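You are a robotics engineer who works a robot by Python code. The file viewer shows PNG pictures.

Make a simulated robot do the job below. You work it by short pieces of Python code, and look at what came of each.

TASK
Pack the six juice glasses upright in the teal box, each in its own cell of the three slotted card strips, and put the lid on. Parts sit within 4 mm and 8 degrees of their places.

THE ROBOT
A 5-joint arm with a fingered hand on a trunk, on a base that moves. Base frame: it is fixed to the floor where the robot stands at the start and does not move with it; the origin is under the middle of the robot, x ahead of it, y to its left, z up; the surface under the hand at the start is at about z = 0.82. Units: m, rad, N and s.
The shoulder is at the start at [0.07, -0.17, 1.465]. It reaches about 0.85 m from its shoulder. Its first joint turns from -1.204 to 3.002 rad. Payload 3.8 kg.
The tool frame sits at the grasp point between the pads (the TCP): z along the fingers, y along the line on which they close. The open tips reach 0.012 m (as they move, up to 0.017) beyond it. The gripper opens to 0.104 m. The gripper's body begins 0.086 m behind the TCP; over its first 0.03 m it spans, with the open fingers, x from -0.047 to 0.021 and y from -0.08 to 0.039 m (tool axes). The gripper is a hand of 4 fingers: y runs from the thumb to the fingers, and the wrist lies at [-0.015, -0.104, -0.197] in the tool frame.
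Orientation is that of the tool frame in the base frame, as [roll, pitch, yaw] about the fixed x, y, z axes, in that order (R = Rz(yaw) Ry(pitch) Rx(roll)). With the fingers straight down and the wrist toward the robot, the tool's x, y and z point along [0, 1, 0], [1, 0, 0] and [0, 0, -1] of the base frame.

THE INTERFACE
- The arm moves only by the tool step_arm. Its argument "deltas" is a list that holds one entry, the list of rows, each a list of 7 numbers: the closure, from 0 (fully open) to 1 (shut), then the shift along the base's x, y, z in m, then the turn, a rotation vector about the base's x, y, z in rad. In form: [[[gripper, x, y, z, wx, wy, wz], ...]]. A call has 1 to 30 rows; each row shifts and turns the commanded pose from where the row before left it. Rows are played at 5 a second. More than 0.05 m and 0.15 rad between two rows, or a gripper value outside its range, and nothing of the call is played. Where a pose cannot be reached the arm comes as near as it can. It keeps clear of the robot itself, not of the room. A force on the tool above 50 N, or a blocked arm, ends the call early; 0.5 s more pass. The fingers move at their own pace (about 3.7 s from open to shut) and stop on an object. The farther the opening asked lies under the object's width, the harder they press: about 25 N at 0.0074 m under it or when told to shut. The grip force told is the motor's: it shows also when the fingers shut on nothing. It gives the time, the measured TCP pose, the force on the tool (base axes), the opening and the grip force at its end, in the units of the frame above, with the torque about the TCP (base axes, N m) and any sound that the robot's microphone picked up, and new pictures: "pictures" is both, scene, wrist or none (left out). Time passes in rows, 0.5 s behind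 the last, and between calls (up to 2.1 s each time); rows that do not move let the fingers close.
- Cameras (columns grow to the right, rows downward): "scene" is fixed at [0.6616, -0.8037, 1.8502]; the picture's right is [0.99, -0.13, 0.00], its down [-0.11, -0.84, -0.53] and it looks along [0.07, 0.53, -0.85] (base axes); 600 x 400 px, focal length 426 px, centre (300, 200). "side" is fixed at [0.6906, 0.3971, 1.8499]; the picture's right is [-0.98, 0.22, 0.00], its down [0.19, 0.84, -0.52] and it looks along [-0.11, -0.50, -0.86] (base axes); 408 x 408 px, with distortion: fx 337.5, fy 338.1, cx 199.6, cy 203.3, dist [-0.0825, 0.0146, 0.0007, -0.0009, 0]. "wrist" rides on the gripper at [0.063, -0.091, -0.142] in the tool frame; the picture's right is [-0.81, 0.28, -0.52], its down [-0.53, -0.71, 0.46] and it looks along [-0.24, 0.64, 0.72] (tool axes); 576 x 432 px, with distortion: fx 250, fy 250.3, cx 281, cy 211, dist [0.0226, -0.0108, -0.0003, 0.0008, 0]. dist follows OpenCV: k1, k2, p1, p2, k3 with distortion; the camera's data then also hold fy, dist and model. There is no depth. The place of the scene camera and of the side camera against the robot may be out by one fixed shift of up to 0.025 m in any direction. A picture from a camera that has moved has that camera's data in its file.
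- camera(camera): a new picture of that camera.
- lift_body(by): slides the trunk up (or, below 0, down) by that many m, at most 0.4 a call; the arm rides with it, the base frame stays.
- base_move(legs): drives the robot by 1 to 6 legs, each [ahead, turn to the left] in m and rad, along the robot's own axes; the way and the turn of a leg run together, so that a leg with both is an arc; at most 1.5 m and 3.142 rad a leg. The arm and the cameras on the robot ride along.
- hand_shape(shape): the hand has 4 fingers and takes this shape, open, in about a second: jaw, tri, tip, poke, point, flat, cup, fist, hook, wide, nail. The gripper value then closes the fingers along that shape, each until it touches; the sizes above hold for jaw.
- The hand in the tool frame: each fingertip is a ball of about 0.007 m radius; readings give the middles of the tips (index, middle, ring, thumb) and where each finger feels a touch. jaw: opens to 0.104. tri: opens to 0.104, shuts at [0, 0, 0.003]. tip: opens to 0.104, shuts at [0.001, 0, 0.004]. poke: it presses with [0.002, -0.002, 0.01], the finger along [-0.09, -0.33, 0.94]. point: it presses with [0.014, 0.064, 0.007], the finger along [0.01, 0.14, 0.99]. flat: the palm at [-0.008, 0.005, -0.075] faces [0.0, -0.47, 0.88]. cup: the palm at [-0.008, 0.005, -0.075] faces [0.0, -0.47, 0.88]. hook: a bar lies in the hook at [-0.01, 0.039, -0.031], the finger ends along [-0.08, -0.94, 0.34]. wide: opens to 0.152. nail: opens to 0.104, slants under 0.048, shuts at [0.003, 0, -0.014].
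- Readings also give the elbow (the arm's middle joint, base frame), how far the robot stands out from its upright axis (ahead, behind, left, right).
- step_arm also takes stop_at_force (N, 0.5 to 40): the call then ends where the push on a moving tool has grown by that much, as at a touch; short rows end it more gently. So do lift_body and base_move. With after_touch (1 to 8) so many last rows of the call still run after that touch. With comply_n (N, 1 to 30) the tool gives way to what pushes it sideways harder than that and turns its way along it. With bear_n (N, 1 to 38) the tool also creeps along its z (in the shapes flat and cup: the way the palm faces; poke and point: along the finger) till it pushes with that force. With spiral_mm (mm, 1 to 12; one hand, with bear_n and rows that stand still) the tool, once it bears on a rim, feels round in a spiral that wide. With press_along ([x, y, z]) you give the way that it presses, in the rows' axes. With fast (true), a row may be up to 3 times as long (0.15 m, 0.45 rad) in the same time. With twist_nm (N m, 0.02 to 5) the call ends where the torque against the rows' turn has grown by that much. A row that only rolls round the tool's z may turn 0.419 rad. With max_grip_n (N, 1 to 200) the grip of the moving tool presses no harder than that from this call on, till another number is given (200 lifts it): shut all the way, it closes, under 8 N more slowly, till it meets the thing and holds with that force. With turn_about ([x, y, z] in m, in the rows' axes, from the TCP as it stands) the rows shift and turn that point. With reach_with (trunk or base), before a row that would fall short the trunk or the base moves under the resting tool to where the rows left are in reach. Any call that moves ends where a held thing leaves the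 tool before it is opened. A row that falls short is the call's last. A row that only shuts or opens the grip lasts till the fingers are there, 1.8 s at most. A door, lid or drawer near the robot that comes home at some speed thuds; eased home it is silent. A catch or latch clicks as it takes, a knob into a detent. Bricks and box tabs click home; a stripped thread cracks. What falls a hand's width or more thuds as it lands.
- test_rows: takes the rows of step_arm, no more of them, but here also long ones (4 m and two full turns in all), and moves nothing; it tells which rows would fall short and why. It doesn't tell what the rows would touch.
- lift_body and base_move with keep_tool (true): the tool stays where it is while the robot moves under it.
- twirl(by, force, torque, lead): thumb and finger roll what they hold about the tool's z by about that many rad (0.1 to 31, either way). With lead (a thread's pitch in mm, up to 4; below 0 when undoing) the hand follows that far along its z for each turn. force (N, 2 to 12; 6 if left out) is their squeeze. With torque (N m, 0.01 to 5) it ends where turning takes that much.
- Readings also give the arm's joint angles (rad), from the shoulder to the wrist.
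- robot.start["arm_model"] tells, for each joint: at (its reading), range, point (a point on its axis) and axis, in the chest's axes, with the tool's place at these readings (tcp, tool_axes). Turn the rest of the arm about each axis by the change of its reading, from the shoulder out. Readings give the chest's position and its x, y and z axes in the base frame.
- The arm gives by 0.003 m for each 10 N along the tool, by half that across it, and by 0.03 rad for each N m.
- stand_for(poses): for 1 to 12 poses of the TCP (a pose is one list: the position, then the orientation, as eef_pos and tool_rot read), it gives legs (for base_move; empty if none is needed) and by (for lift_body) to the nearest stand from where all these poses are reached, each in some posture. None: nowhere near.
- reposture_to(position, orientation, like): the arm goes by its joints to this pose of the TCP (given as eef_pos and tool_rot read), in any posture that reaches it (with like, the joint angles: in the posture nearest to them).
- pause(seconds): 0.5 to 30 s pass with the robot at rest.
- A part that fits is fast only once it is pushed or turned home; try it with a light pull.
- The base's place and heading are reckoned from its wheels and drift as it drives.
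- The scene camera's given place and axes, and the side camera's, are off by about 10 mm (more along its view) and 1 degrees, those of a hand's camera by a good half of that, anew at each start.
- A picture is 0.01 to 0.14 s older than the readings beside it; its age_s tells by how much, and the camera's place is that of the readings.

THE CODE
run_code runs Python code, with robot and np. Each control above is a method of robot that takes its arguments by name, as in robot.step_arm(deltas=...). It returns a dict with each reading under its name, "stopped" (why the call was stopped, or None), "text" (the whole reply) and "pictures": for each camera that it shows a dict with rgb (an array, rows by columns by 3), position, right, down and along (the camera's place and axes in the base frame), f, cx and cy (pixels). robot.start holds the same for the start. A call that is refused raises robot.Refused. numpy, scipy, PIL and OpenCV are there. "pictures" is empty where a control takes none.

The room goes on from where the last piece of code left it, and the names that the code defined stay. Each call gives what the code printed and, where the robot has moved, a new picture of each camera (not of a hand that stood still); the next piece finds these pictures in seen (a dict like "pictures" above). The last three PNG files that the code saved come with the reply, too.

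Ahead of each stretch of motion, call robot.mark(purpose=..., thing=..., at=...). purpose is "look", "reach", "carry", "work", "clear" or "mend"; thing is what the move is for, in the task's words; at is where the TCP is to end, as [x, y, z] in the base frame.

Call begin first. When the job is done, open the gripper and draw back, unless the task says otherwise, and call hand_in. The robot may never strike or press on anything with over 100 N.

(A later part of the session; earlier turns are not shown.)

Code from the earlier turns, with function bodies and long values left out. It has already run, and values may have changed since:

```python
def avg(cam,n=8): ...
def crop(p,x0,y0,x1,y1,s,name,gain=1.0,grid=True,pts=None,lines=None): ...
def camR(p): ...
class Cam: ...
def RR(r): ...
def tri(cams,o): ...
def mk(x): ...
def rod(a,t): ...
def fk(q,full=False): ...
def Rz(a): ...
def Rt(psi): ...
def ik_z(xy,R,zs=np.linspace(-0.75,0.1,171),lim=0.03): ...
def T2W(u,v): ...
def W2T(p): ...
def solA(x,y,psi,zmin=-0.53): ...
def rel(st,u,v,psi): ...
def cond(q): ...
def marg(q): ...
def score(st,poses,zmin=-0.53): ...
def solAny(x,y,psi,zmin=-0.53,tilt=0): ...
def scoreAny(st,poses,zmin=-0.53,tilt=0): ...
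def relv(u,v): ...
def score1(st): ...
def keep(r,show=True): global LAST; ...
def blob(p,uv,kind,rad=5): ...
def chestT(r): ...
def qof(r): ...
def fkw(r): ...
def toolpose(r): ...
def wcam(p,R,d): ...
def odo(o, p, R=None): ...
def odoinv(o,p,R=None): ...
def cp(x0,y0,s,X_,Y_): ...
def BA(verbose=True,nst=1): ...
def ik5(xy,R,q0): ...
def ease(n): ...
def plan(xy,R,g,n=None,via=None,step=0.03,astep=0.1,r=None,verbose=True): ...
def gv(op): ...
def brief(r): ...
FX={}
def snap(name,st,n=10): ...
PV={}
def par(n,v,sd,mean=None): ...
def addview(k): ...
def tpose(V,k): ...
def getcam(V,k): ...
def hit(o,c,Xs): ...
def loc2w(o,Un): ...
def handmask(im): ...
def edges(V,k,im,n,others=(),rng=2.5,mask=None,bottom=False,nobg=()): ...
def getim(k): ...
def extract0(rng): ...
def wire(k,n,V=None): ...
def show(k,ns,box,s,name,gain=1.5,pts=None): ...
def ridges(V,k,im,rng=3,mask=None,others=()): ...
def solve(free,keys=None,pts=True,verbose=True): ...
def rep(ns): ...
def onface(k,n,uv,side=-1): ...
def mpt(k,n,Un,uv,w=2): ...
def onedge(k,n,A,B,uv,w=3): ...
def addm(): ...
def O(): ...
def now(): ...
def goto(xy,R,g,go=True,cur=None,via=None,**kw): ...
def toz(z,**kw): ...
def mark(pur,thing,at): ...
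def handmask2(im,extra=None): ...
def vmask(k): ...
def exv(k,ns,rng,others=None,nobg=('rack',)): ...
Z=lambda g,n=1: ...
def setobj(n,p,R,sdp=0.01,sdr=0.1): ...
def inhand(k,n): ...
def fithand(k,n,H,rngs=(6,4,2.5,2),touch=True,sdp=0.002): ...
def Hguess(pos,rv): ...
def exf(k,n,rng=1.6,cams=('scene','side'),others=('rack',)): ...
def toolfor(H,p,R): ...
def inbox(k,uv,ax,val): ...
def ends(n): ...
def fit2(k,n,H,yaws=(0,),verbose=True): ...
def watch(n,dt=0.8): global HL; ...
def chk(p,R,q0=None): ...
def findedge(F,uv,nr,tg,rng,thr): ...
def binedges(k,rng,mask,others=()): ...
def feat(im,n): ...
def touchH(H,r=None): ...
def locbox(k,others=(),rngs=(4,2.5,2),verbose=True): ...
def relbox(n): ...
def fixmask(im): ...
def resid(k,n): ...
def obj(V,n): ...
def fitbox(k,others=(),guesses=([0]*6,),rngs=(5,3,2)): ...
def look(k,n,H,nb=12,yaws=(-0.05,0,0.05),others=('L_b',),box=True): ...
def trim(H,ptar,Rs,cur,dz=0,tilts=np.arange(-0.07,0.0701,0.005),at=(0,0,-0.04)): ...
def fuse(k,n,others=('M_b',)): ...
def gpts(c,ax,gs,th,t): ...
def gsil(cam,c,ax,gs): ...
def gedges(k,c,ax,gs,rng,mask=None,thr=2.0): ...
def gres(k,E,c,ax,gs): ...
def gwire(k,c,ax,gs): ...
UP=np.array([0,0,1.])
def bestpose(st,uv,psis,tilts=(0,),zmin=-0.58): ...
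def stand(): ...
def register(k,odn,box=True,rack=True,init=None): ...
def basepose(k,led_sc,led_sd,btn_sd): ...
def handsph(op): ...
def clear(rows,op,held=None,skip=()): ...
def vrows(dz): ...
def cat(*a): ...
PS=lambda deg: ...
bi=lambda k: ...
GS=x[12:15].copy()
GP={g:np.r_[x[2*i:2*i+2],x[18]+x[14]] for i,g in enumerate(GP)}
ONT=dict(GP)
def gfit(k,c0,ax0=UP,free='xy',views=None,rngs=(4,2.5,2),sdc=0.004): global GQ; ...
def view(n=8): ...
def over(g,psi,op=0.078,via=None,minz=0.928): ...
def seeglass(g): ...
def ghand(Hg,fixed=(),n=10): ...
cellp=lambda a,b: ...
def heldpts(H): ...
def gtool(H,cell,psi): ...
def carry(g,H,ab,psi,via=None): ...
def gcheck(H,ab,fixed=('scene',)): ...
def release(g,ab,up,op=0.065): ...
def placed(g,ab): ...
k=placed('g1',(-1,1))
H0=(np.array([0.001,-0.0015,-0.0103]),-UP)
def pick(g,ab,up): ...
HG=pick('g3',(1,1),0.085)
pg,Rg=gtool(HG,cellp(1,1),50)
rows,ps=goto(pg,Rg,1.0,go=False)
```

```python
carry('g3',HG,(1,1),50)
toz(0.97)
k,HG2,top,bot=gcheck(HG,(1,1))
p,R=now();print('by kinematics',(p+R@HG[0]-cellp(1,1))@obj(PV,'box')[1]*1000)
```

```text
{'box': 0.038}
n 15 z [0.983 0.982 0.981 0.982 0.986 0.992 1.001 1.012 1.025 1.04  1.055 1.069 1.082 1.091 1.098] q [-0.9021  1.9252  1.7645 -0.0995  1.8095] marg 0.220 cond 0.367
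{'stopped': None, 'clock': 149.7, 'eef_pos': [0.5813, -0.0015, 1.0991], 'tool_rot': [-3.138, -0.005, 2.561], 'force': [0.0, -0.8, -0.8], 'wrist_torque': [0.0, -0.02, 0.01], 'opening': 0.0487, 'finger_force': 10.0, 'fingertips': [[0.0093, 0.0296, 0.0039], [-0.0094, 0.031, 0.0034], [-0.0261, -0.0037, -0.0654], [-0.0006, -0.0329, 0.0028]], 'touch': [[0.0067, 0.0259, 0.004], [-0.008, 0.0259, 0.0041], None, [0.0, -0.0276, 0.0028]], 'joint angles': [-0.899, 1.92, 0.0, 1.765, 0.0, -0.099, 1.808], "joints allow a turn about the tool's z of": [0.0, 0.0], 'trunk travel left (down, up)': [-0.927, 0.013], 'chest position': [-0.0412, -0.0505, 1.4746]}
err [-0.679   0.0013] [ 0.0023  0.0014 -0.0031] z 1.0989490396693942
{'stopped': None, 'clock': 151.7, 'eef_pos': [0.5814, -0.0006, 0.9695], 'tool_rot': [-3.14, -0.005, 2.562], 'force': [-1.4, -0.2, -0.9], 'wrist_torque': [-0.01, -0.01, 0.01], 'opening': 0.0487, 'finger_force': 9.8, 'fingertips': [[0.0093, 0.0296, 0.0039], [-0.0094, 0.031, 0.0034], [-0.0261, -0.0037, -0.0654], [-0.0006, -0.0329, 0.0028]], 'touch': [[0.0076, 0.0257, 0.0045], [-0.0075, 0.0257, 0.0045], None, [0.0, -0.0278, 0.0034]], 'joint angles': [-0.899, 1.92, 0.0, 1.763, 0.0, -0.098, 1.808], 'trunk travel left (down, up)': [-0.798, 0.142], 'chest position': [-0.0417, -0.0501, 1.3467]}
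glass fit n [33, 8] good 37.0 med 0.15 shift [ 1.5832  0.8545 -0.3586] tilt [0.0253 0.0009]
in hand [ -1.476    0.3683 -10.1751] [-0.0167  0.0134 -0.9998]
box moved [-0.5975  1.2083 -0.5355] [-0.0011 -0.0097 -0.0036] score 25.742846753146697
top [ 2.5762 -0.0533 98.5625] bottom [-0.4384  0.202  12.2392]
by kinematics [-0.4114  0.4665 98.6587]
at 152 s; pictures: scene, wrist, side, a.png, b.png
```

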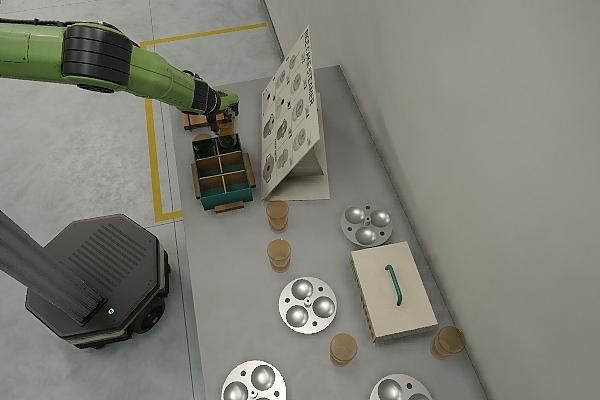

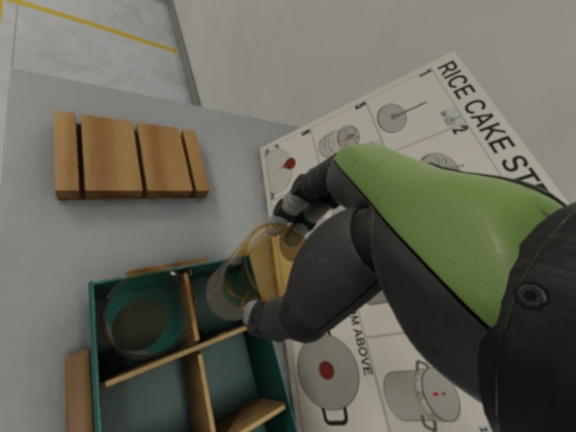

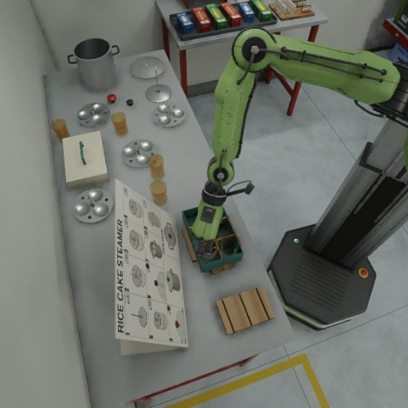

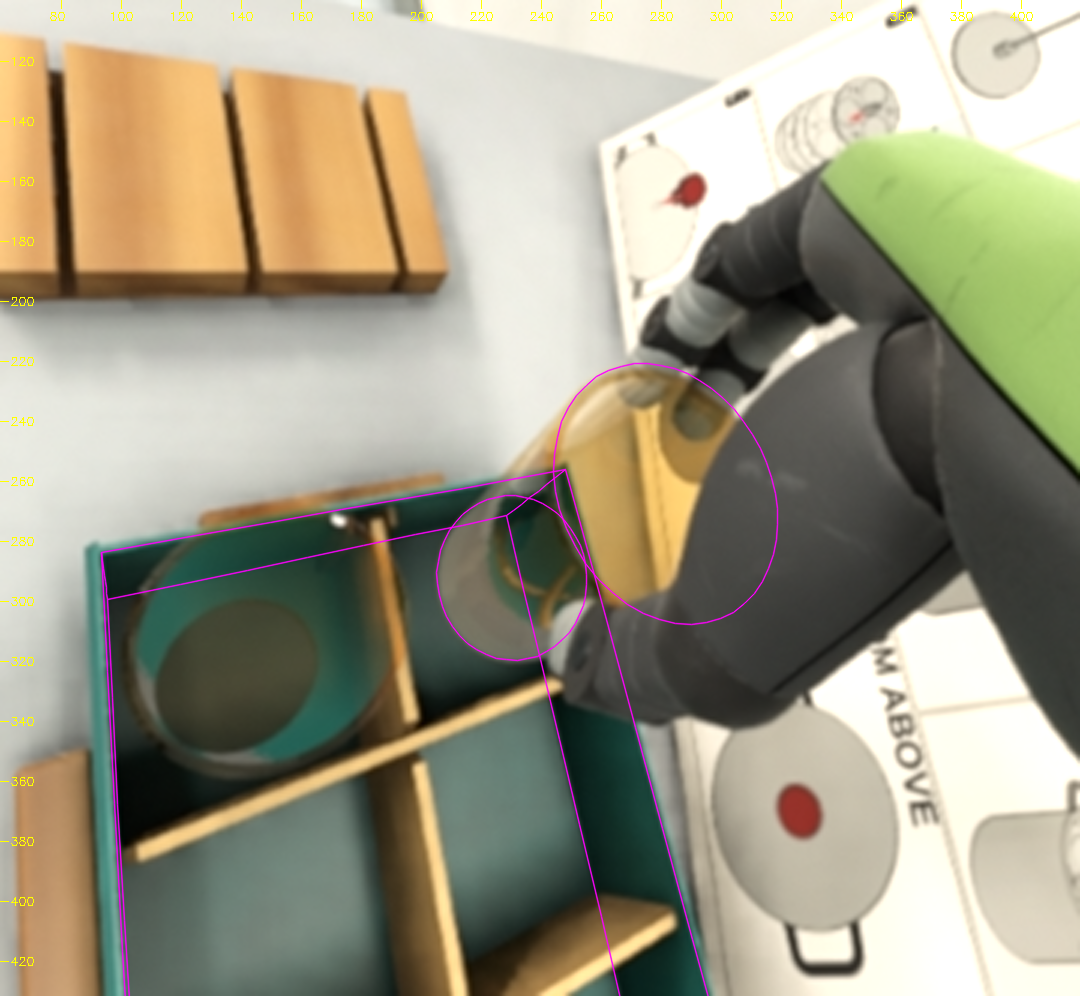

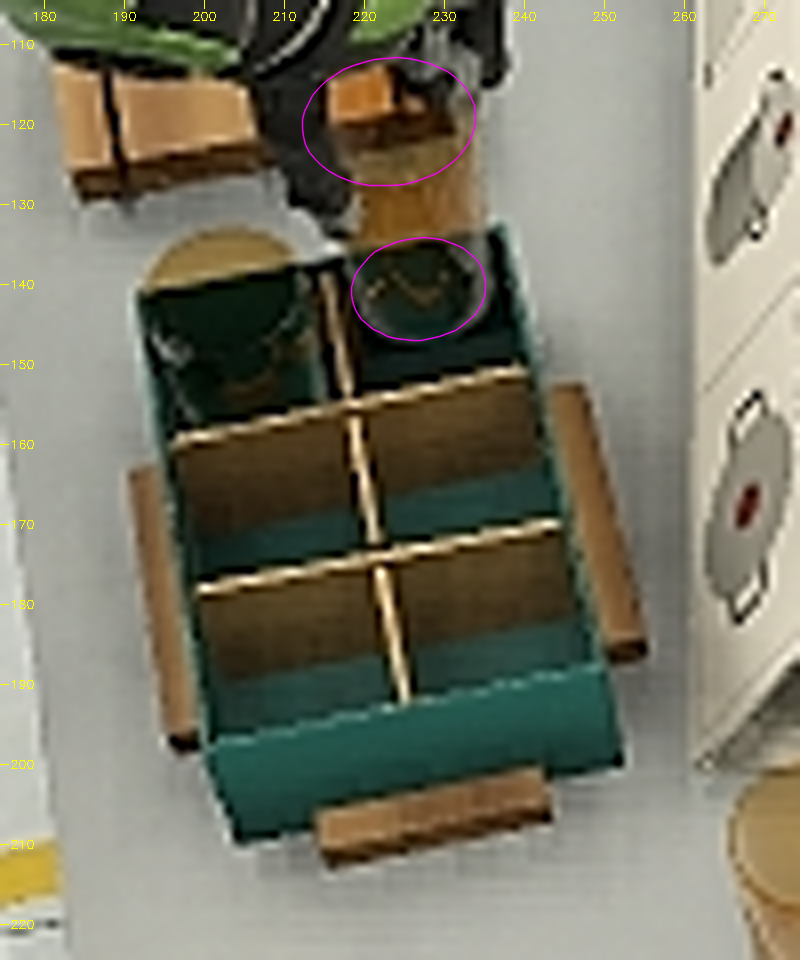

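```python
def seat():
    toz(0.908)
    r=brief(robot.lift_body(by=-0.011,stop_at_force=2.5));z=now()[0][2];print('seat z',z)
    assert r['stopped'] and 0.8985<z<0.904
seat()
for g,psi,via in(('g2',10,None),('g2',10,T2W([0.60,-0.23])),('g2',15,T2W([0.60,-0.24])),('g2',20,T2W([0.60,-0.24])),('g4',20,T2W([0.60,-0.27]))):
    rows,ps=goto(GP[g],PS(psi),gv(0.078),go=False,via=via,verbose=False)
    up=0.945-ps[:,2].min();print(g,psi,up,ps[-1,2]+up)
    clear(cat(vrows(up),rows,vrows(0.899-ps[-1,2]-up)),0.078,skip=('g3','g1','box'))
```

```text
{'stopped': None, 'clock': 153.0, 'eef_pos': [0.5826, -0.0002, 0.9081], 'tool_rot': [-3.138, -0.005, 2.562], 'force': [-0.8, 1.5, -2.1], 'wrist_torque': [-0.01, -0.03, -0.03], 'opening': 0.0487, 'finger_force': 10.2, 'fingertips': [[0.0093, 0.0296, 0.0039], [-0.0094, 0.031, 0.0034], [-0.0261, -0.0037, -0.0654], [-0.0006, -0.0329, 0.0028]], 'touch': [[0.0072, 0.0267, 0.0044], [-0.0079, 0.0263, 0.0039], None, [0.0002, -0.0285, 0.0032]], 'joint angles': [-0.901, 1.92, 0.0, 1.761, 0.0, -0.098, 1.808], 'trunk travel left (down, up)': [-0.736, 0.204], 'chest position': [-0.0416, -0.0498, 1.2842]}
{'stopped': 'the force on the tool changed by as much as was asked; the commanded pose is now the measured one', 'clock': 154.3, 'eef_pos': [0.5836, -0.0001, 0.9005], 'tool_rot': [-3.138, -0.005, 2.561], 'force': [-0.6, -0.4, 0.8], 'wrist_torque': [-0.03, 0.04, 0.01], 'opening': 0.0487, 'finger_force': 9.7, 'fingertips': [[0.0093, 0.0296, 0.0039], [-0.0094, 0.031, 0.0034], [-0.0261, -0.0037, -0.0654], [-0.0006, -0.0329, 0.0028]], 'touch': [[0.0067, 0.0258, 0.0039], [-0.0074, 0.0258, 0.003], None, [-0.0006, -0.0289, 0.0032]], 'joint angles': [-0.899, 1.922, 0.0, 1.759, 0.0, -0.096, 1.812], 'trunk travel left (down, up)': [-0.73, 0.21], 'chest position':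 [-0.0411, -0.0498, 1.2783]}
seat z 0.9016533843527074
Traceback (most recent call last):
  File "code83", line 6, in <module>
    for g,psi,via in(('g2',10,None),('g2',10,T2W([0.60,-0.23])),('g2',15,T2W([0.60,-0.24])),('g2',20,T2W([0.60,-0.24])),('g4',20,T2W([0.60,-0.27]))):
                                             ~~~^^^^^^^^^^^^^^
TypeError: T2W() missing 1 required positional argument: 'v'
at 154 s; pictures: scene, wrist, side
```

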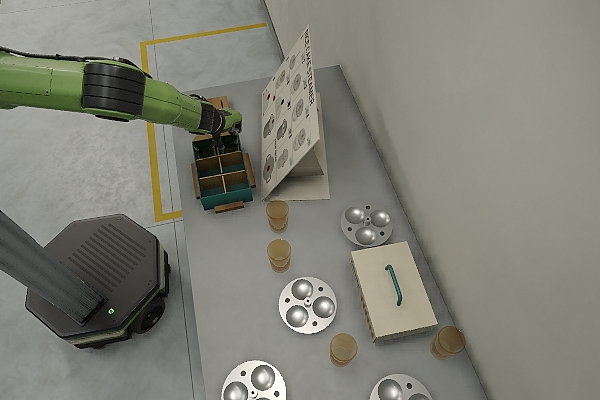

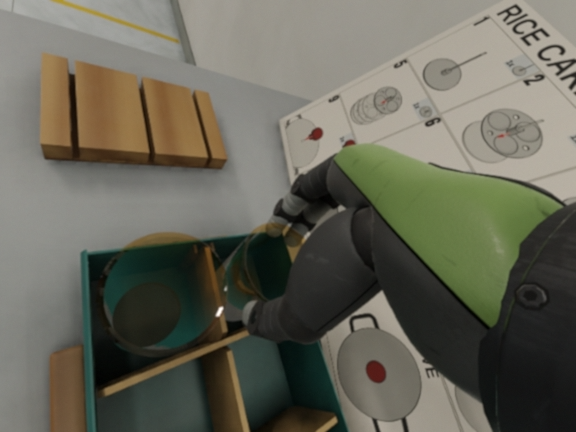

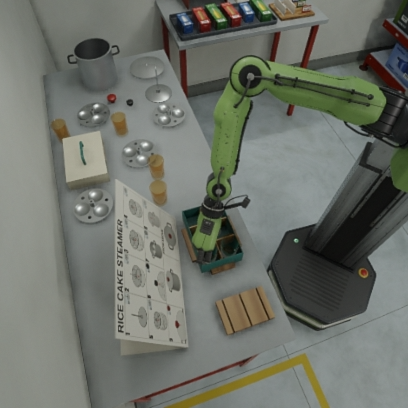

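```python
print(W2T(GP['g2']),W2T(GP['g4']))
for g,psi,via in(('g2',10,None),('g2',10,T2W(0.605,-0.22)),('g2',15,T2W(0.605,-0.22)),('g2',20,T2W(0.605,-0.22)),('g4',20,T2W(0.60,-0.27))):
    rows,ps=goto(GP[g],PS(psi),gv(0.078),go=False,via=via,verbose=False)
    up=0.945-ps[:,2].min();print(g,psi,up,ps[-1,2]+up)
    clear(cat(vrows(up),rows,vrows(0.899-ps[-1,2]-up)),0.078,skip=('g3','g1','box'))
```

```text
[ 0.6695 -0.3403] [ 0.6481 -0.4518]
g2 10 0.0941520361377659 0.9536292969102358
{'poster': 0.002, 'g2': 0.009}
g2 10 0.11152302847101192 0.971000289274785
{'poster': 0.018, 'g2': 0.009}
g2 15 0.11038663706748164 0.9743209944782018
{'poster': 0.019, 'g2': 0.009}
g2 20 0.10890428570807087 0.9782351871871497
{'poster': 0.019, 'g2': 0.009, 'g4': 0.057}
g4 20 0.12514928305105366 1.0127054669004154
{'poster': 0.044, 'g2': 0.025, 'g4': 0.009}
at 154 s; pictures: scene, wrist, side
```

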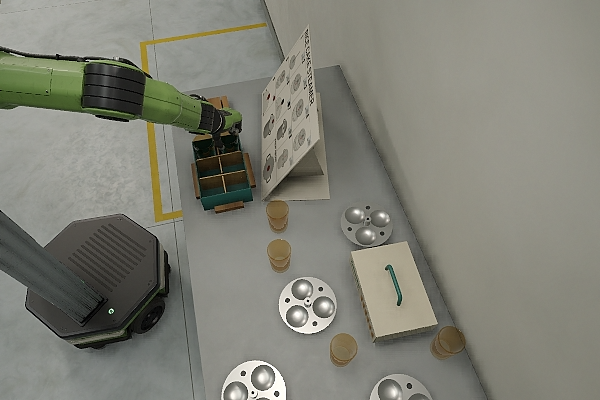

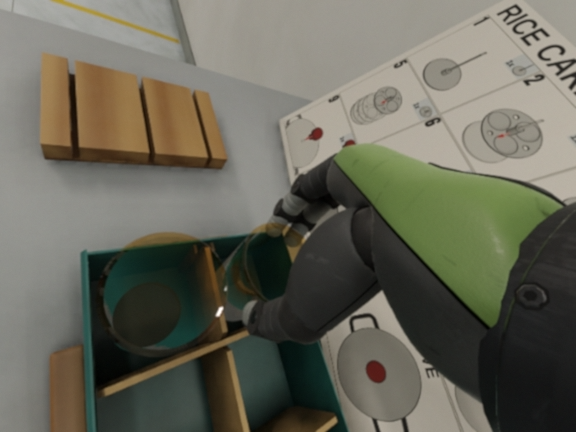

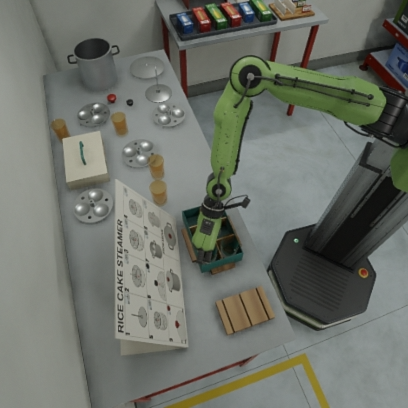

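```python
via=T2W(0.598,-0.235)
rows,ps=goto(GP['g2'],PS(12),gv(0.078),go=False,via=via,verbose=False)
up=round(0.942-ps[:,2].min(),3);print(up)
release('g3',(1,1),up)
k=placed('g3',(1,1))
e=over('g2',12,via=via,minz=0.935)
```

```text
0.117
{'stopped': None, 'clock': 155.6, 'eef_pos': [0.5821, -0.0001, 0.9023], 'tool_rot': [-3.14, -0.005, 2.562], 'force': [0.0, -0.8, -0.1], 'mean force': [0.0, 0.04, -0.08], 'wrist_torque': [0.0, 0.0, 0.02], 'opening': 0.0646, 'finger_force': 0.0, 'fingertips': [[0.0091, 0.0383, 0.0043], [-0.009, 0.0388, 0.0038], [-0.0256, -0.0069, -0.0561], [0.0, -0.0415, 0.0029]], 'joint angles': [-0.899, 1.922, 0.0, 1.761, 0.0, -0.096, 1.81], "joints allow a turn about the tool's z of": [0.0, 0.0], 'trunk travel left (down, up)': [-0.73, 0.21], 'chest position': [-0.0412, -0.0517, 1.2777]}
{'stopped': None, 'clock': 157.5, 'eef_pos': [0.5829, -0.002, 1.018], 'tool_rot': [-3.138, -0.005, 2.561], 'force': [0.0, 0.8, -0.8], 'wrist_torque': [0.0, 0.03, 0.0], 'opening': 0.0649, 'finger_force': 0.1, 'fingertips': [[0.0091, 0.0383, 0.0043], [-0.009, 0.0388, 0.0038], [-0.0251, -0.0075, -0.0551], [0.0, -0.0415, 0.0029]], 'joint angles': [-0.899, 1.92, 0.0, 1.759, 0.0, -0.096, 1.808], 'trunk travel left (down, up)': [-0.847, 0.093], 'chest position': [-0.0419, -0.0505, 1.3945]}
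glass fit n [46, 7, 8] good 43.0 med 0.37 shift [0.8107 0.8375 0.0003] tilt [0. 0.]
placed off [ 0.9002  0.7405 29.8107]
{'poster': 0.026, 'box': 0.052, 'g2': 0.009, 'g3': 0.051}
n 15 z [1.011 1.001 0.988 0.975 0.963 0.953 0.946 0.943 0.943 0.946 0.952 0.959 0.967 0.973 0.978] q [-1.0073  1.6261  1.148   0.1183  2.0534] marg 0.145 cond 0.322
{'stopped': None, 'clock': 161.0, 'eef_pos': [0.6984, -0.2549, 0.9791], 'tool_rot': [3.134, -0.002, 1.902], 'force': [0.1, 1.0, 0.2], 'wrist_torque': [0.01, -0.01, 0.02], 'opening': 0.078, 'finger_force': 0.1, 'fingertips': [[0.009, 0.0457, 0.0045], [-0.0087, 0.0456, 0.0035], [-0.0251, -0.0075, -0.0551], [0.0001, -0.0464, 0.0027]], 'joint angles': [-0.998, 1.616, 0.0, 1.152, 0.0, 0.115, 2.044], "joints allow a turn about the tool's z of": [0.0, 0.0], 'trunk travel left (down, up)': [-0.847, 0.093], 'chest position': [-0.0413, -0.0515, 1.3957]}
err [-0.5777 -0.4406] [ 0.0044 -0.0062 -0.0002] z 0.978919280247037
glass fit n [67] good 67.0 med 0.24 shift [-0.0291 -1.0175  0.0005] tilt [0. 0.]
glass in tool [-0.875  -0.1699 69.641 ]
at 161 s; pictures: scene, wrist, side, b.png, c.png, a.png
```

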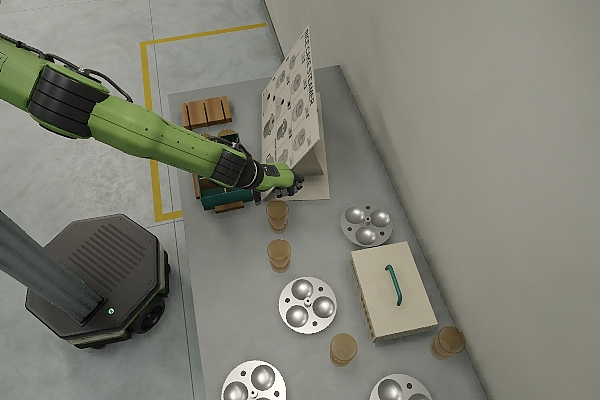

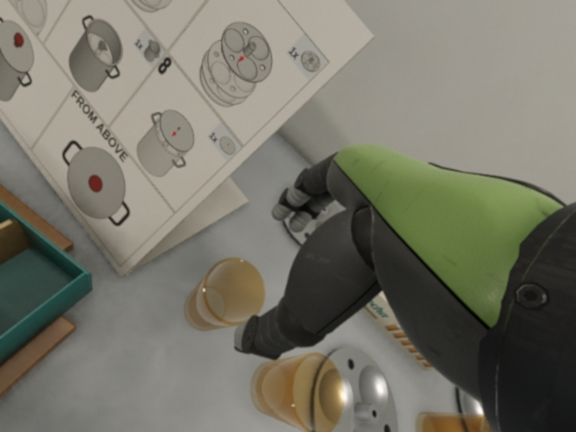

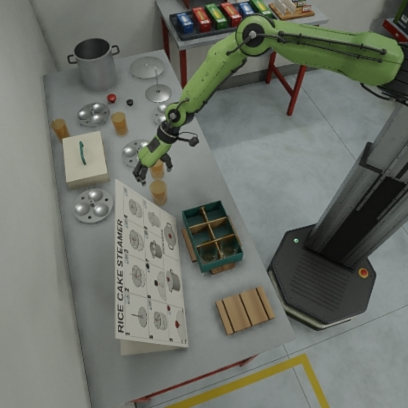

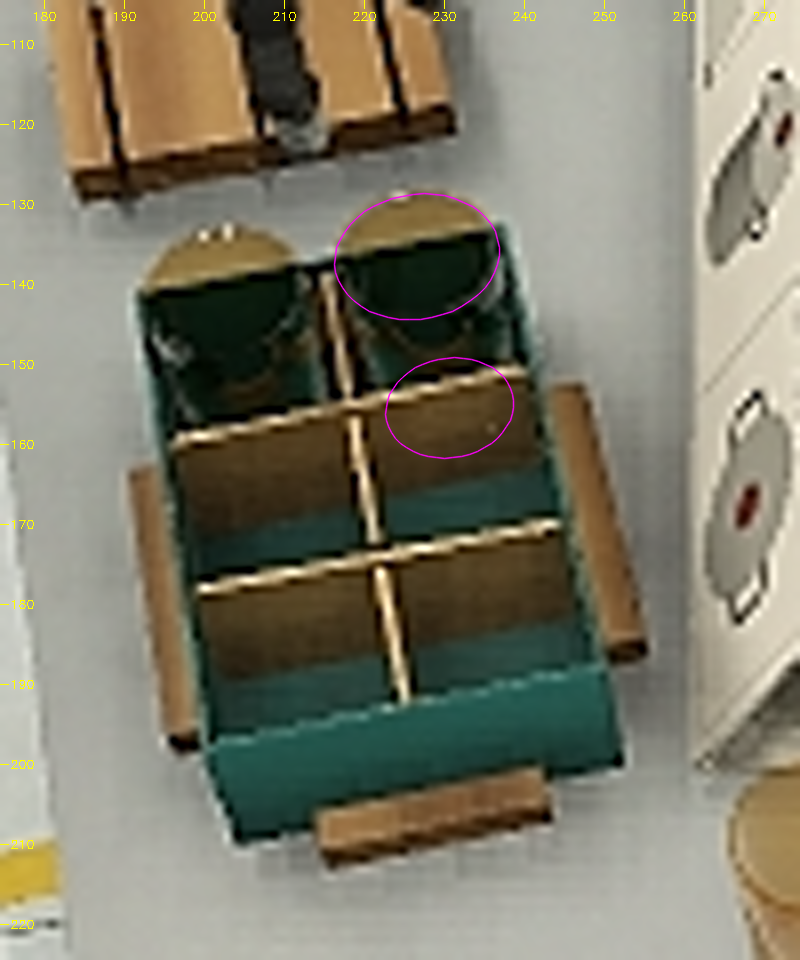

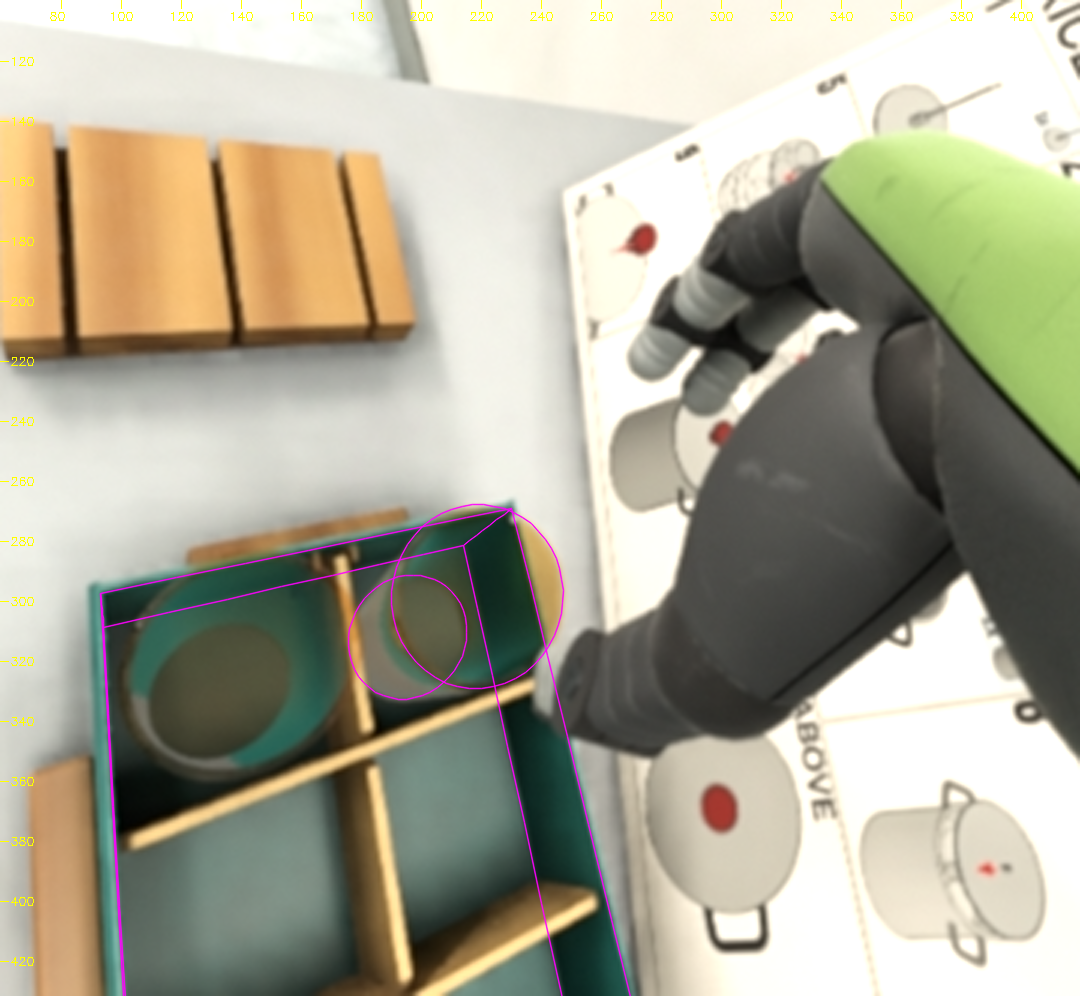

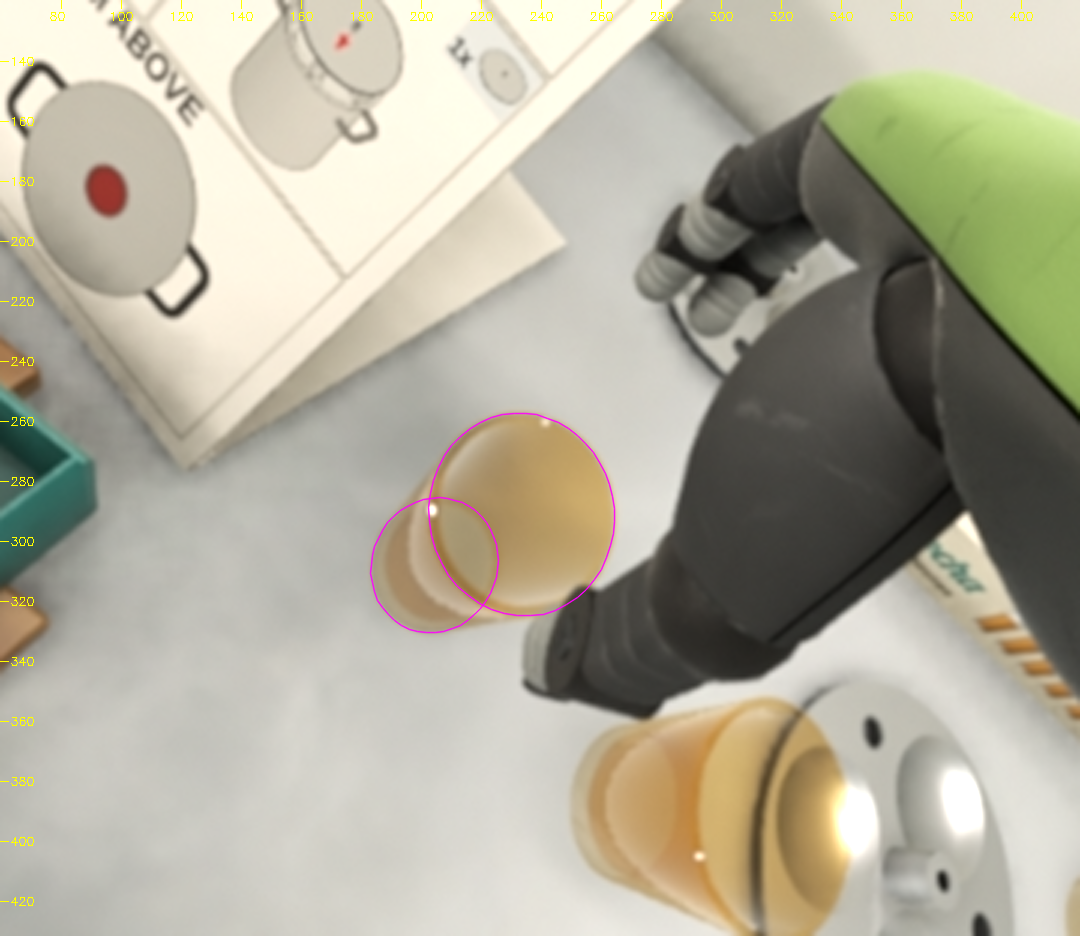

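```python
def needup(ab,psi,via=None,zmin=0.985):
    pg,Rg=gtool(H0,cellp(*ab),psi);rows,ps=goto(pg,Rg,1.0,go=False,via=via,verbose=False)
    dz=ps[:,2]-LAST['eef_pos'][2];up=round(zmin-0.899-dz.min(),3);print('up',up,np.round(0.899+up+dz,3));return up
via=T2W(0.575,-0.26)
up=needup((-1,0),28,via,zmin=0.98)
HG=pick('g2',(-1,0),up)
pg,Rg=gtool(HG,cellp(-1,0),28)
rows,ps=goto(pg,Rg,1.0,go=False,via=via);clear(cat(rows,vrows(0.97-ps[-1,2])),0.05,heldpts(HG),skip=('g2',));clear(cat(rows,vrows(0.901-ps[-1,2])),0.065,skip=('g2',))
```

```text
up 0.142 [1.034 1.023 1.011 1.    0.99  0.983 0.98  0.982 0.987 0.994 1.003 1.012 1.017]
{'stopped': None, 'clock': 162.5, 'eef_pos': [0.6996, -0.2548, 0.8993], 'tool_rot': [3.137, 0.0, 1.902], 'force': [0.0, -0.3, -0.4], 'wrist_torque': [-0.01, 0.0, 0.0], 'opening': 0.078, 'finger_force': 0.1, 'fingertips': [[0.009, 0.0457, 0.0045], [-0.0087, 0.0456, 0.0035], [-0.0251, -0.0075, -0.0551], [0.0001, -0.0464, 0.0027]], 'joint angles': [-1.002, 1.621, 0.0, 1.147, 0.0, 0.12, 2.046], 'trunk travel left (down, up)': [-0.767, 0.173], 'chest position': [-0.0421, -0.0513, 1.3143]}
{'stopped': None, 'clock': 164.4, 'eef_pos': [0.6992, -0.254, 0.898], 'tool_rot': [3.137, 0.0, 1.902], 'force': [0.6, -0.2, 0.0], 'mean force': [-0.1, 0.07, 0.11], 'wrist_torque': [-0.03, 0.04, 0.02], 'opening': 0.0484, 'finger_force': 10.0, 'fingertips': [[0.0094, 0.0308, 0.0037], [-0.0088, 0.0313, 0.0043], [-0.0253, -0.0077, -0.0619], [0.0002, -0.0337, 0.0028]], 'touch': [[0.0068, 0.0256, 0.0042], [-0.0072, 0.0253, 0.0033], None, [-0.0009, -0.0284, 0.0034]], 'joint angles': [-1.002, 1.62, 0.0, 1.148, 0.0, 0.12, 2.046], "joints allow a turn about the tool's z of": [0.0, 0.0], 'trunk travel left (down, up)': [-0.767, 0.173], 'chest position': [-0.0417, -0.0514, 1.3141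]}
{'stopped': None, 'clock': 166.6, 'eef_pos': [0.699, -0.2544, 1.0401], 'tool_rot': [3.139, -0.002, 1.902], 'force': [0.9, -0.4, -1.0], 'wrist_torque': [-0.03, 0.02, 0.02], 'opening': 0.0483, 'finger_force': 10.2, 'fingertips': [[0.0094, 0.0308, 0.0037], [-0.0088, 0.0313, 0.0043], [-0.025, -0.0054, -0.0646], [0.0002, -0.0337, 0.0028]], 'touch': [[0.0074, 0.0258, 0.0038], [-0.0071, 0.0257, 0.0045], None, [-0.0011, -0.029, 0.0038]], 'joint angles': [-1.002, 1.62, 0.0, 1.148, 0.0, 0.119, 2.047], 'trunk travel left (down, up)': [-0.909, 0.031], 'chest position': [-0.0409, -0.053, 1.4572]}
glass fit n [45] good 44.0 med 0.05 shift [ 0.8089 -0.955   0.5807] tilt [-0.011   0.0039]
in hand [ -0.1633  -1.0384 -10.8807] [ 0.0086 -0.0059 -0.9999]
n 13 z [1.033 1.023 1.011 0.999 0.99  0.983 0.98  0.981 0.986 0.994 1.003 1.011 1.016] q [-0.9455  1.593   1.9489 -0.5135  1.7891] marg 0.158 cond 0.221
{'box': 0.012, 'g1': 0.013, 'g3': 0.041}
{'poster': 0.058, 'box': 0.007, 'g1': 0.012, 'g3': 0.007}
at 167 s; pictures: scene, wrist, side, a.png
```

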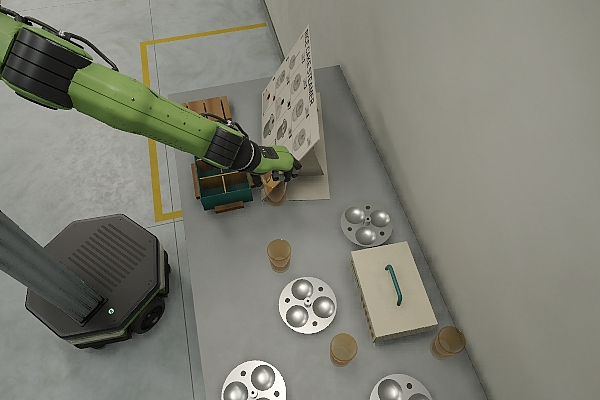

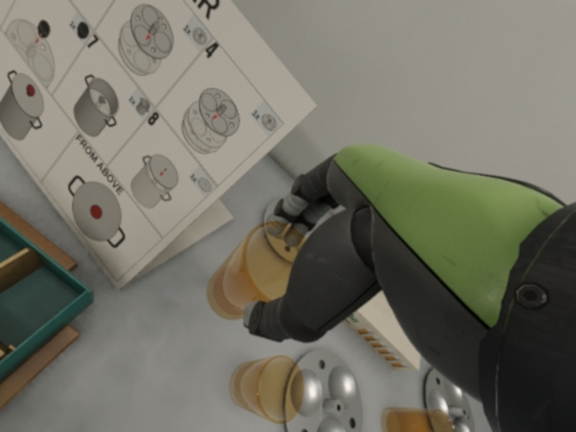

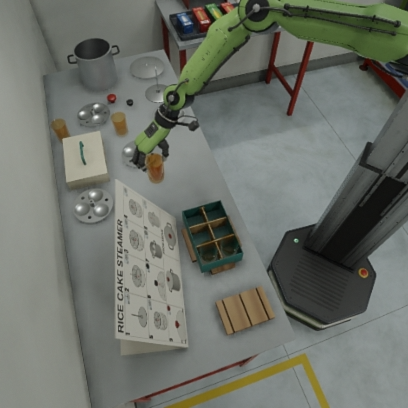

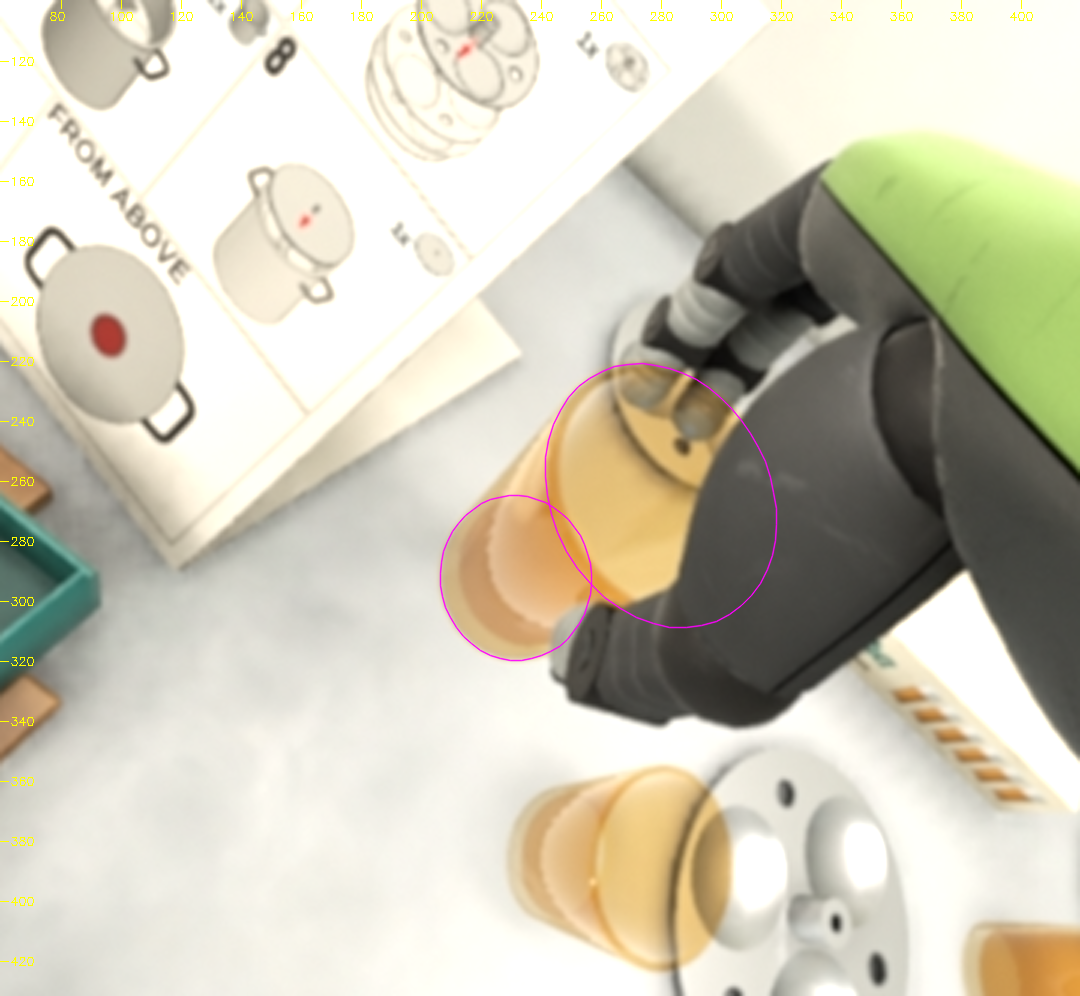

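```python
carry('g2',HG,(-1,0),28,via=T2W(0.583,-0.25))
toz(0.97)
k,HG2,top,bot=gcheck(HG,(-1,0))
p,R=now();print('by kinematics',(p+R@HG[0]-cellp(-1,0))@obj(PV,'box')[1]*1000)
```

```text
{'poster': 0.054, 'box': 0.031, 'g1': 0.031, 'g3': 0.05}
n 12 z [1.034 1.024 1.013 1.002 0.995 0.99  0.989 0.992 0.998 1.005 1.012 1.016] q [-0.9455  1.593   1.9489 -0.5135  1.7891] marg 0.157 cond 0.221
{'stopped': None, 'clock': 169.3, 'eef_pos': [0.5246, -0.0751, 1.017], 'tool_rot': [-3.134, -0.005, 2.184], 'force': [-0.3, -0.3, -1.1], 'wrist_torque': [-0.02, -0.01, -0.02], 'opening': 0.0477, 'finger_force': 10.3, 'fingertips': [[0.0094, 0.0308, 0.0037], [-0.0088, 0.0313, 0.0043], [-0.0255, -0.0038, -0.0657], [0.0002, -0.0337, 0.0028]], 'touch': [[0.0085, 0.026, 0.0037], [-0.0077, 0.0259, 0.0039], None, [-0.001, -0.0283, 0.003]], 'joint angles': [-0.948, 1.597, 0.0, 1.948, 0.0, -0.513, 1.791], "joints allow a turn about the tool's z of": [0.0, 0.0], 'trunk travel left (down, up)': [-0.909, 0.031], 'chest position': [-0.0414, -0.0504, 1.4577]}
err [0.1755 0.468 ] [-0.0037 -0.0009  0.0022] z 1.0169716148126315
{'stopped': None, 'clock': 170.4, 'eef_pos': [0.5241, -0.0748, 0.9696], 'tool_rot': [-3.134, -0.007, 2.181], 'force': [0.5, -0.3, -1.5], 'wrist_torque': [0.03, -0.04, 0.0], 'opening': 0.0479, 'finger_force': 9.8, 'fingertips': [[0.0094, 0.0308, 0.0037], [-0.0088, 0.0313, 0.0043], [-0.0255, -0.0038, -0.0657], [0.0002, -0.0337, 0.0028]], 'touch': [[0.0078, 0.0255, 0.004], [-0.0075, 0.0254, 0.0044], None, [-0.001, -0.0285, 0.0033]], 'joint angles': [-0.949, 1.6, 0.0, 1.95, 0.0, -0.513, 1.794], 'trunk travel left (down, up)': [-0.862, 0.078], 'chest position': [-0.0418, -0.0496, 1.4113]}
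glass fit n [18, 11] good 22.0 med 0.26 shift [ 0.0962 -0.0728 -1.4739] tilt [ 0.0133 -0.0097]
in hand [-0.288  -0.9896 -9.408 ] [-0.0088 -0.0023 -1.    ]
box moved [-0.8591  0.0322  1.6429] [0.0051 0.0094 0.0001] score 35.004207471181516
top [-0.3311  1.9378 95.5346] bottom [-0.5637  2.4608  9.1602]
by kinematics [-0.3749  1.5608 98.9693]
at 170 s; pictures: scene, wrist, side, a.png, b.png
```

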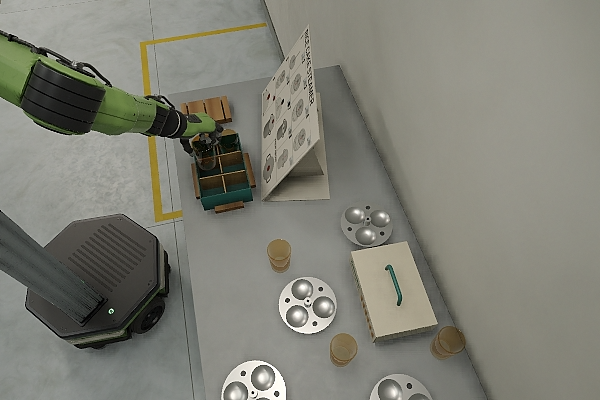

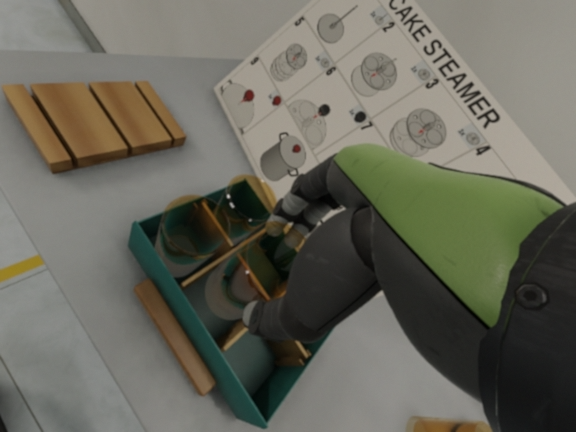

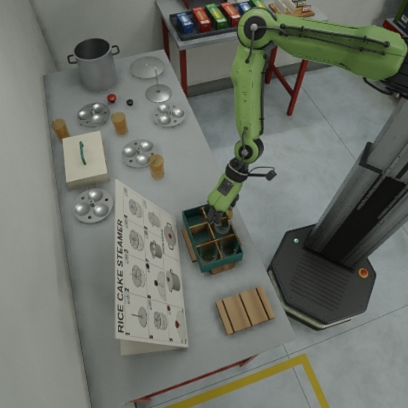

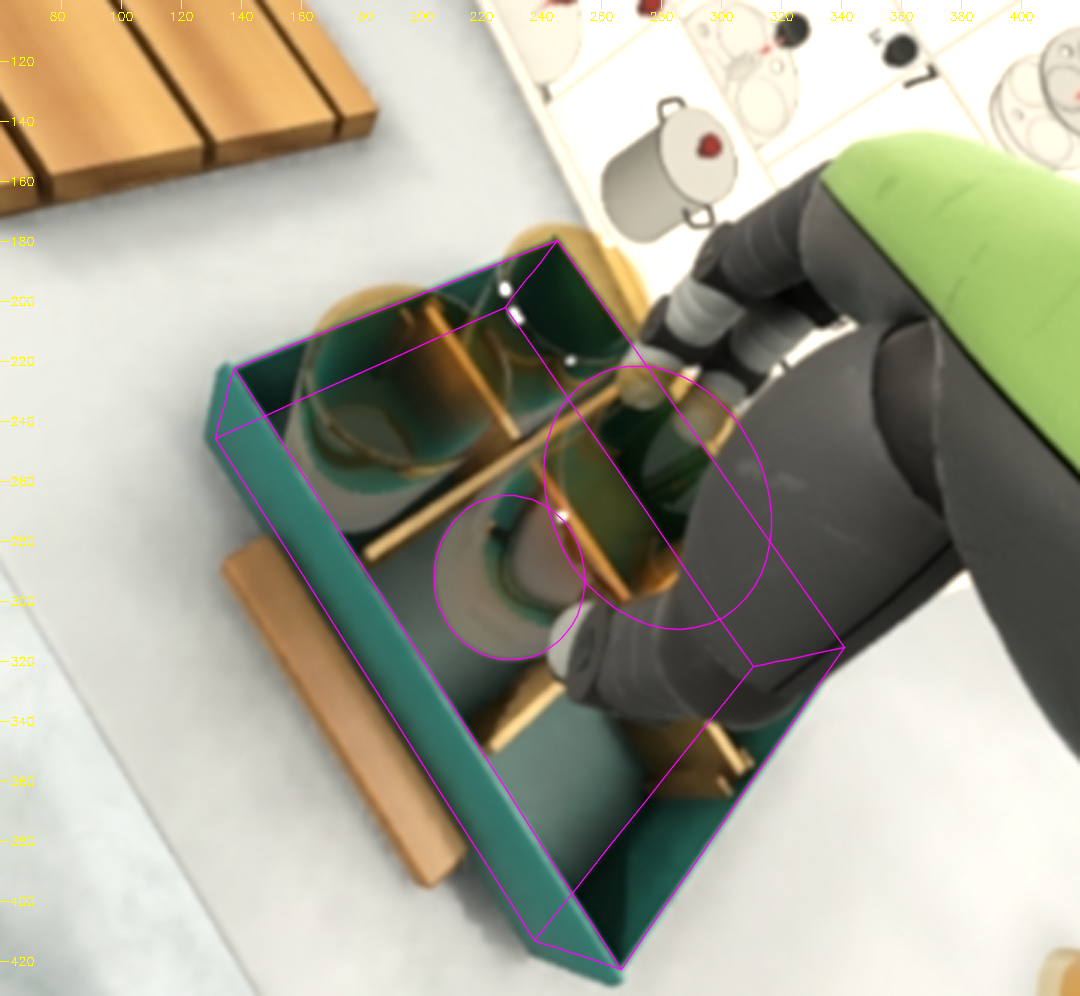

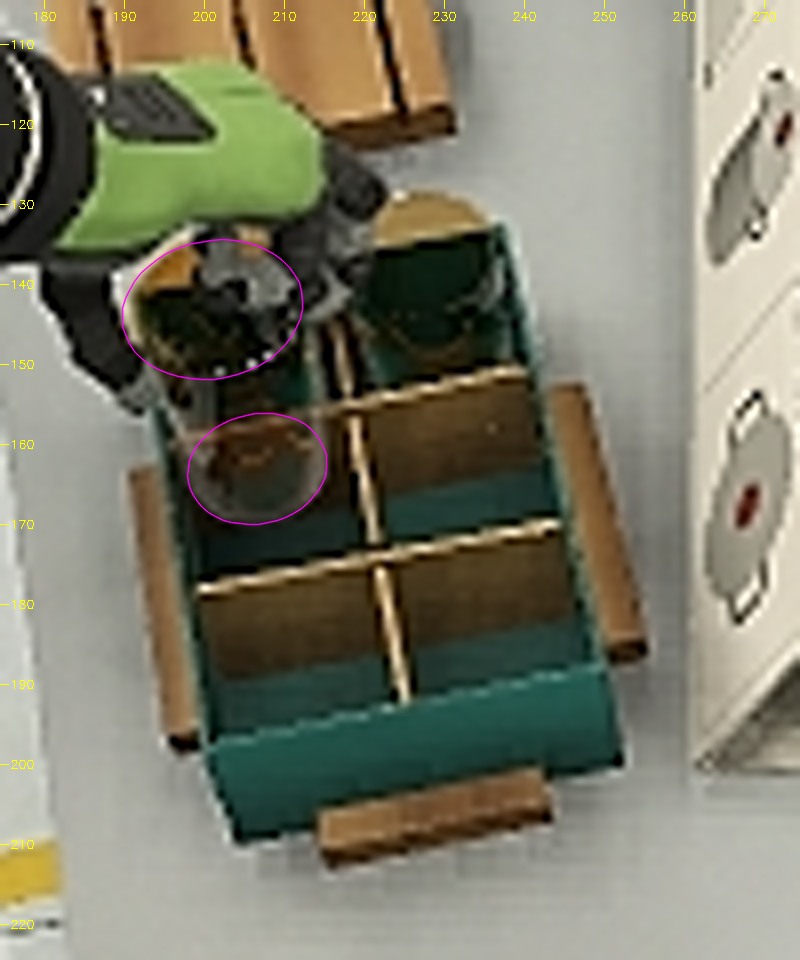

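```python
def nudge(du,dv,g=1.0):
    p,R=now();d=obj(PV,'box')[1]@[du,dv,0]
    goto(p+d,R,g,n=1,verbose=False)
nudge(0.0003,-0.0018)
seat()
p,R=now();print('by kinematics',(p+R@HG[0]-cellp(-1,0))@obj(PV,'box')[1]*1000)
for g,psi,via in(('g4',20,None),('g4',25,None),('g4',15,None)):
    rows,ps=goto(GP[g],PS(psi),gv(0.078),go=False,via=via,verbose=False)
    up=0.942-ps[:,2].min();print(g,psi,up,ps[-1,2]+up)
    clear(cat(vrows(up),rows,vrows(0.899-ps[-1,2]-up)),0.078,skip=('g3','g1','g2','box'))
```

```text
{'stopped': None, 'clock': 170.9, 'eef_pos': [0.525, -0.0763, 0.9689], 'tool_rot': [-3.134, -0.006, 2.184], 'force': [0.4, -0.4, -2.1], 'wrist_torque': [0.03, 0.01, -0.01], 'opening': 0.0479, 'finger_force': 9.4, 'fingertips': [[0.0094, 0.0308, 0.0037], [-0.0088, 0.0313, 0.0043], [-0.0255, -0.0038, -0.0657], [0.0002, -0.0337, 0.0028]], 'touch': [[0.0079, 0.0255, 0.0038], [-0.0078, 0.0259, 0.0038], None, [-0.0008, -0.028, 0.0039]], 'joint angles': [-0.948, 1.592, 0.0, 1.946, 0.0, -0.51, 1.785], "joints allow a turn about the tool's z of": [0.0, 0.0], 'trunk travel left (down, up)': [-0.862, 0.078], 'chest position': [-0.0414, -0.0498, 1.4113]}
err [ 0.1544 -0.0073] [-0.0008 -0.0005  0.0016] z 0.9691697288991759
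{'stopped': None, 'clock': 172.2, 'eef_pos': [0.5253, -0.0766, 0.9067], 'tool_rot': [-3.135, -0.006, 2.181], 'force': [-0.4, -0.1, -1.0], 'wrist_torque': [0.01, 0.01, -0.02], 'opening': 0.0479, 'finger_force': 9.8, 'fingertips': [[0.0094, 0.0308, 0.0037], [-0.0088, 0.0313, 0.0043], [-0.0255, -0.0038, -0.0657], [0.0002, -0.0337, 0.0028]], 'touch': [[0.0084, 0.0265, 0.0037], [-0.008, 0.0261, 0.0036], None, [-0.0017, -0.0272, 0.0028]], 'joint angles': [-0.946, 1.59, 0.0, 1.944, 0.0, -0.508, 1.785], 'trunk travel left (down, up)': [-0.801, 0.139], 'chest position': [-0.0419, -0.05, 1.3489]}
{'stopped': 'the force on the tool changed by as much as was asked; the commanded pose is now the measured one', 'clock': 173.4, 'eef_pos': [0.5237, -0.0758, 0.9003], 'tool_rot': [-3.133, -0.006, 2.181], 'force': [-0.8, 0.0, 1.6], 'wrist_torque': [-0.03, 0.01, 0.0], 'opening': 0.0479, 'finger_force': 10.4, 'fingertips': [[0.0085, 0.0304, 0.0045], [-0.0092, 0.0304, 0.0042], [-0.0255, -0.0038, -0.0657], [-0.0006, -0.0339, 0.0042]], 'touch': [[0.0078, 0.0252, 0.0042], [-0.0082, 0.0265, 0.0039], None, [-0.0007, -0.0299, 0.0024]], 'joint angles': [-0.948, 1.59, 0.0, 1.944, 0.0, -0.51, 1.784], 'trunk travel left (down, up)': [-0.796, 0.144], 'chest position': [-0.0409, -0.0503, 1.3435]}
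seat z 0.900592363641919
by kinematics [-0.2648 -0.6934 29.2908]
g4 20 0.08090612746198078 1.0345866757373918
{'g4': 0.009}
g4 25 0.08041168958478084 1.047505505431476
{'g4': 0.009}
g4 15 0.08117245947432261 1.0238204705213314
{'g4': 0.009, 'pl2': 0.059}
at 173 s; pictures: scene, wrist, side
```

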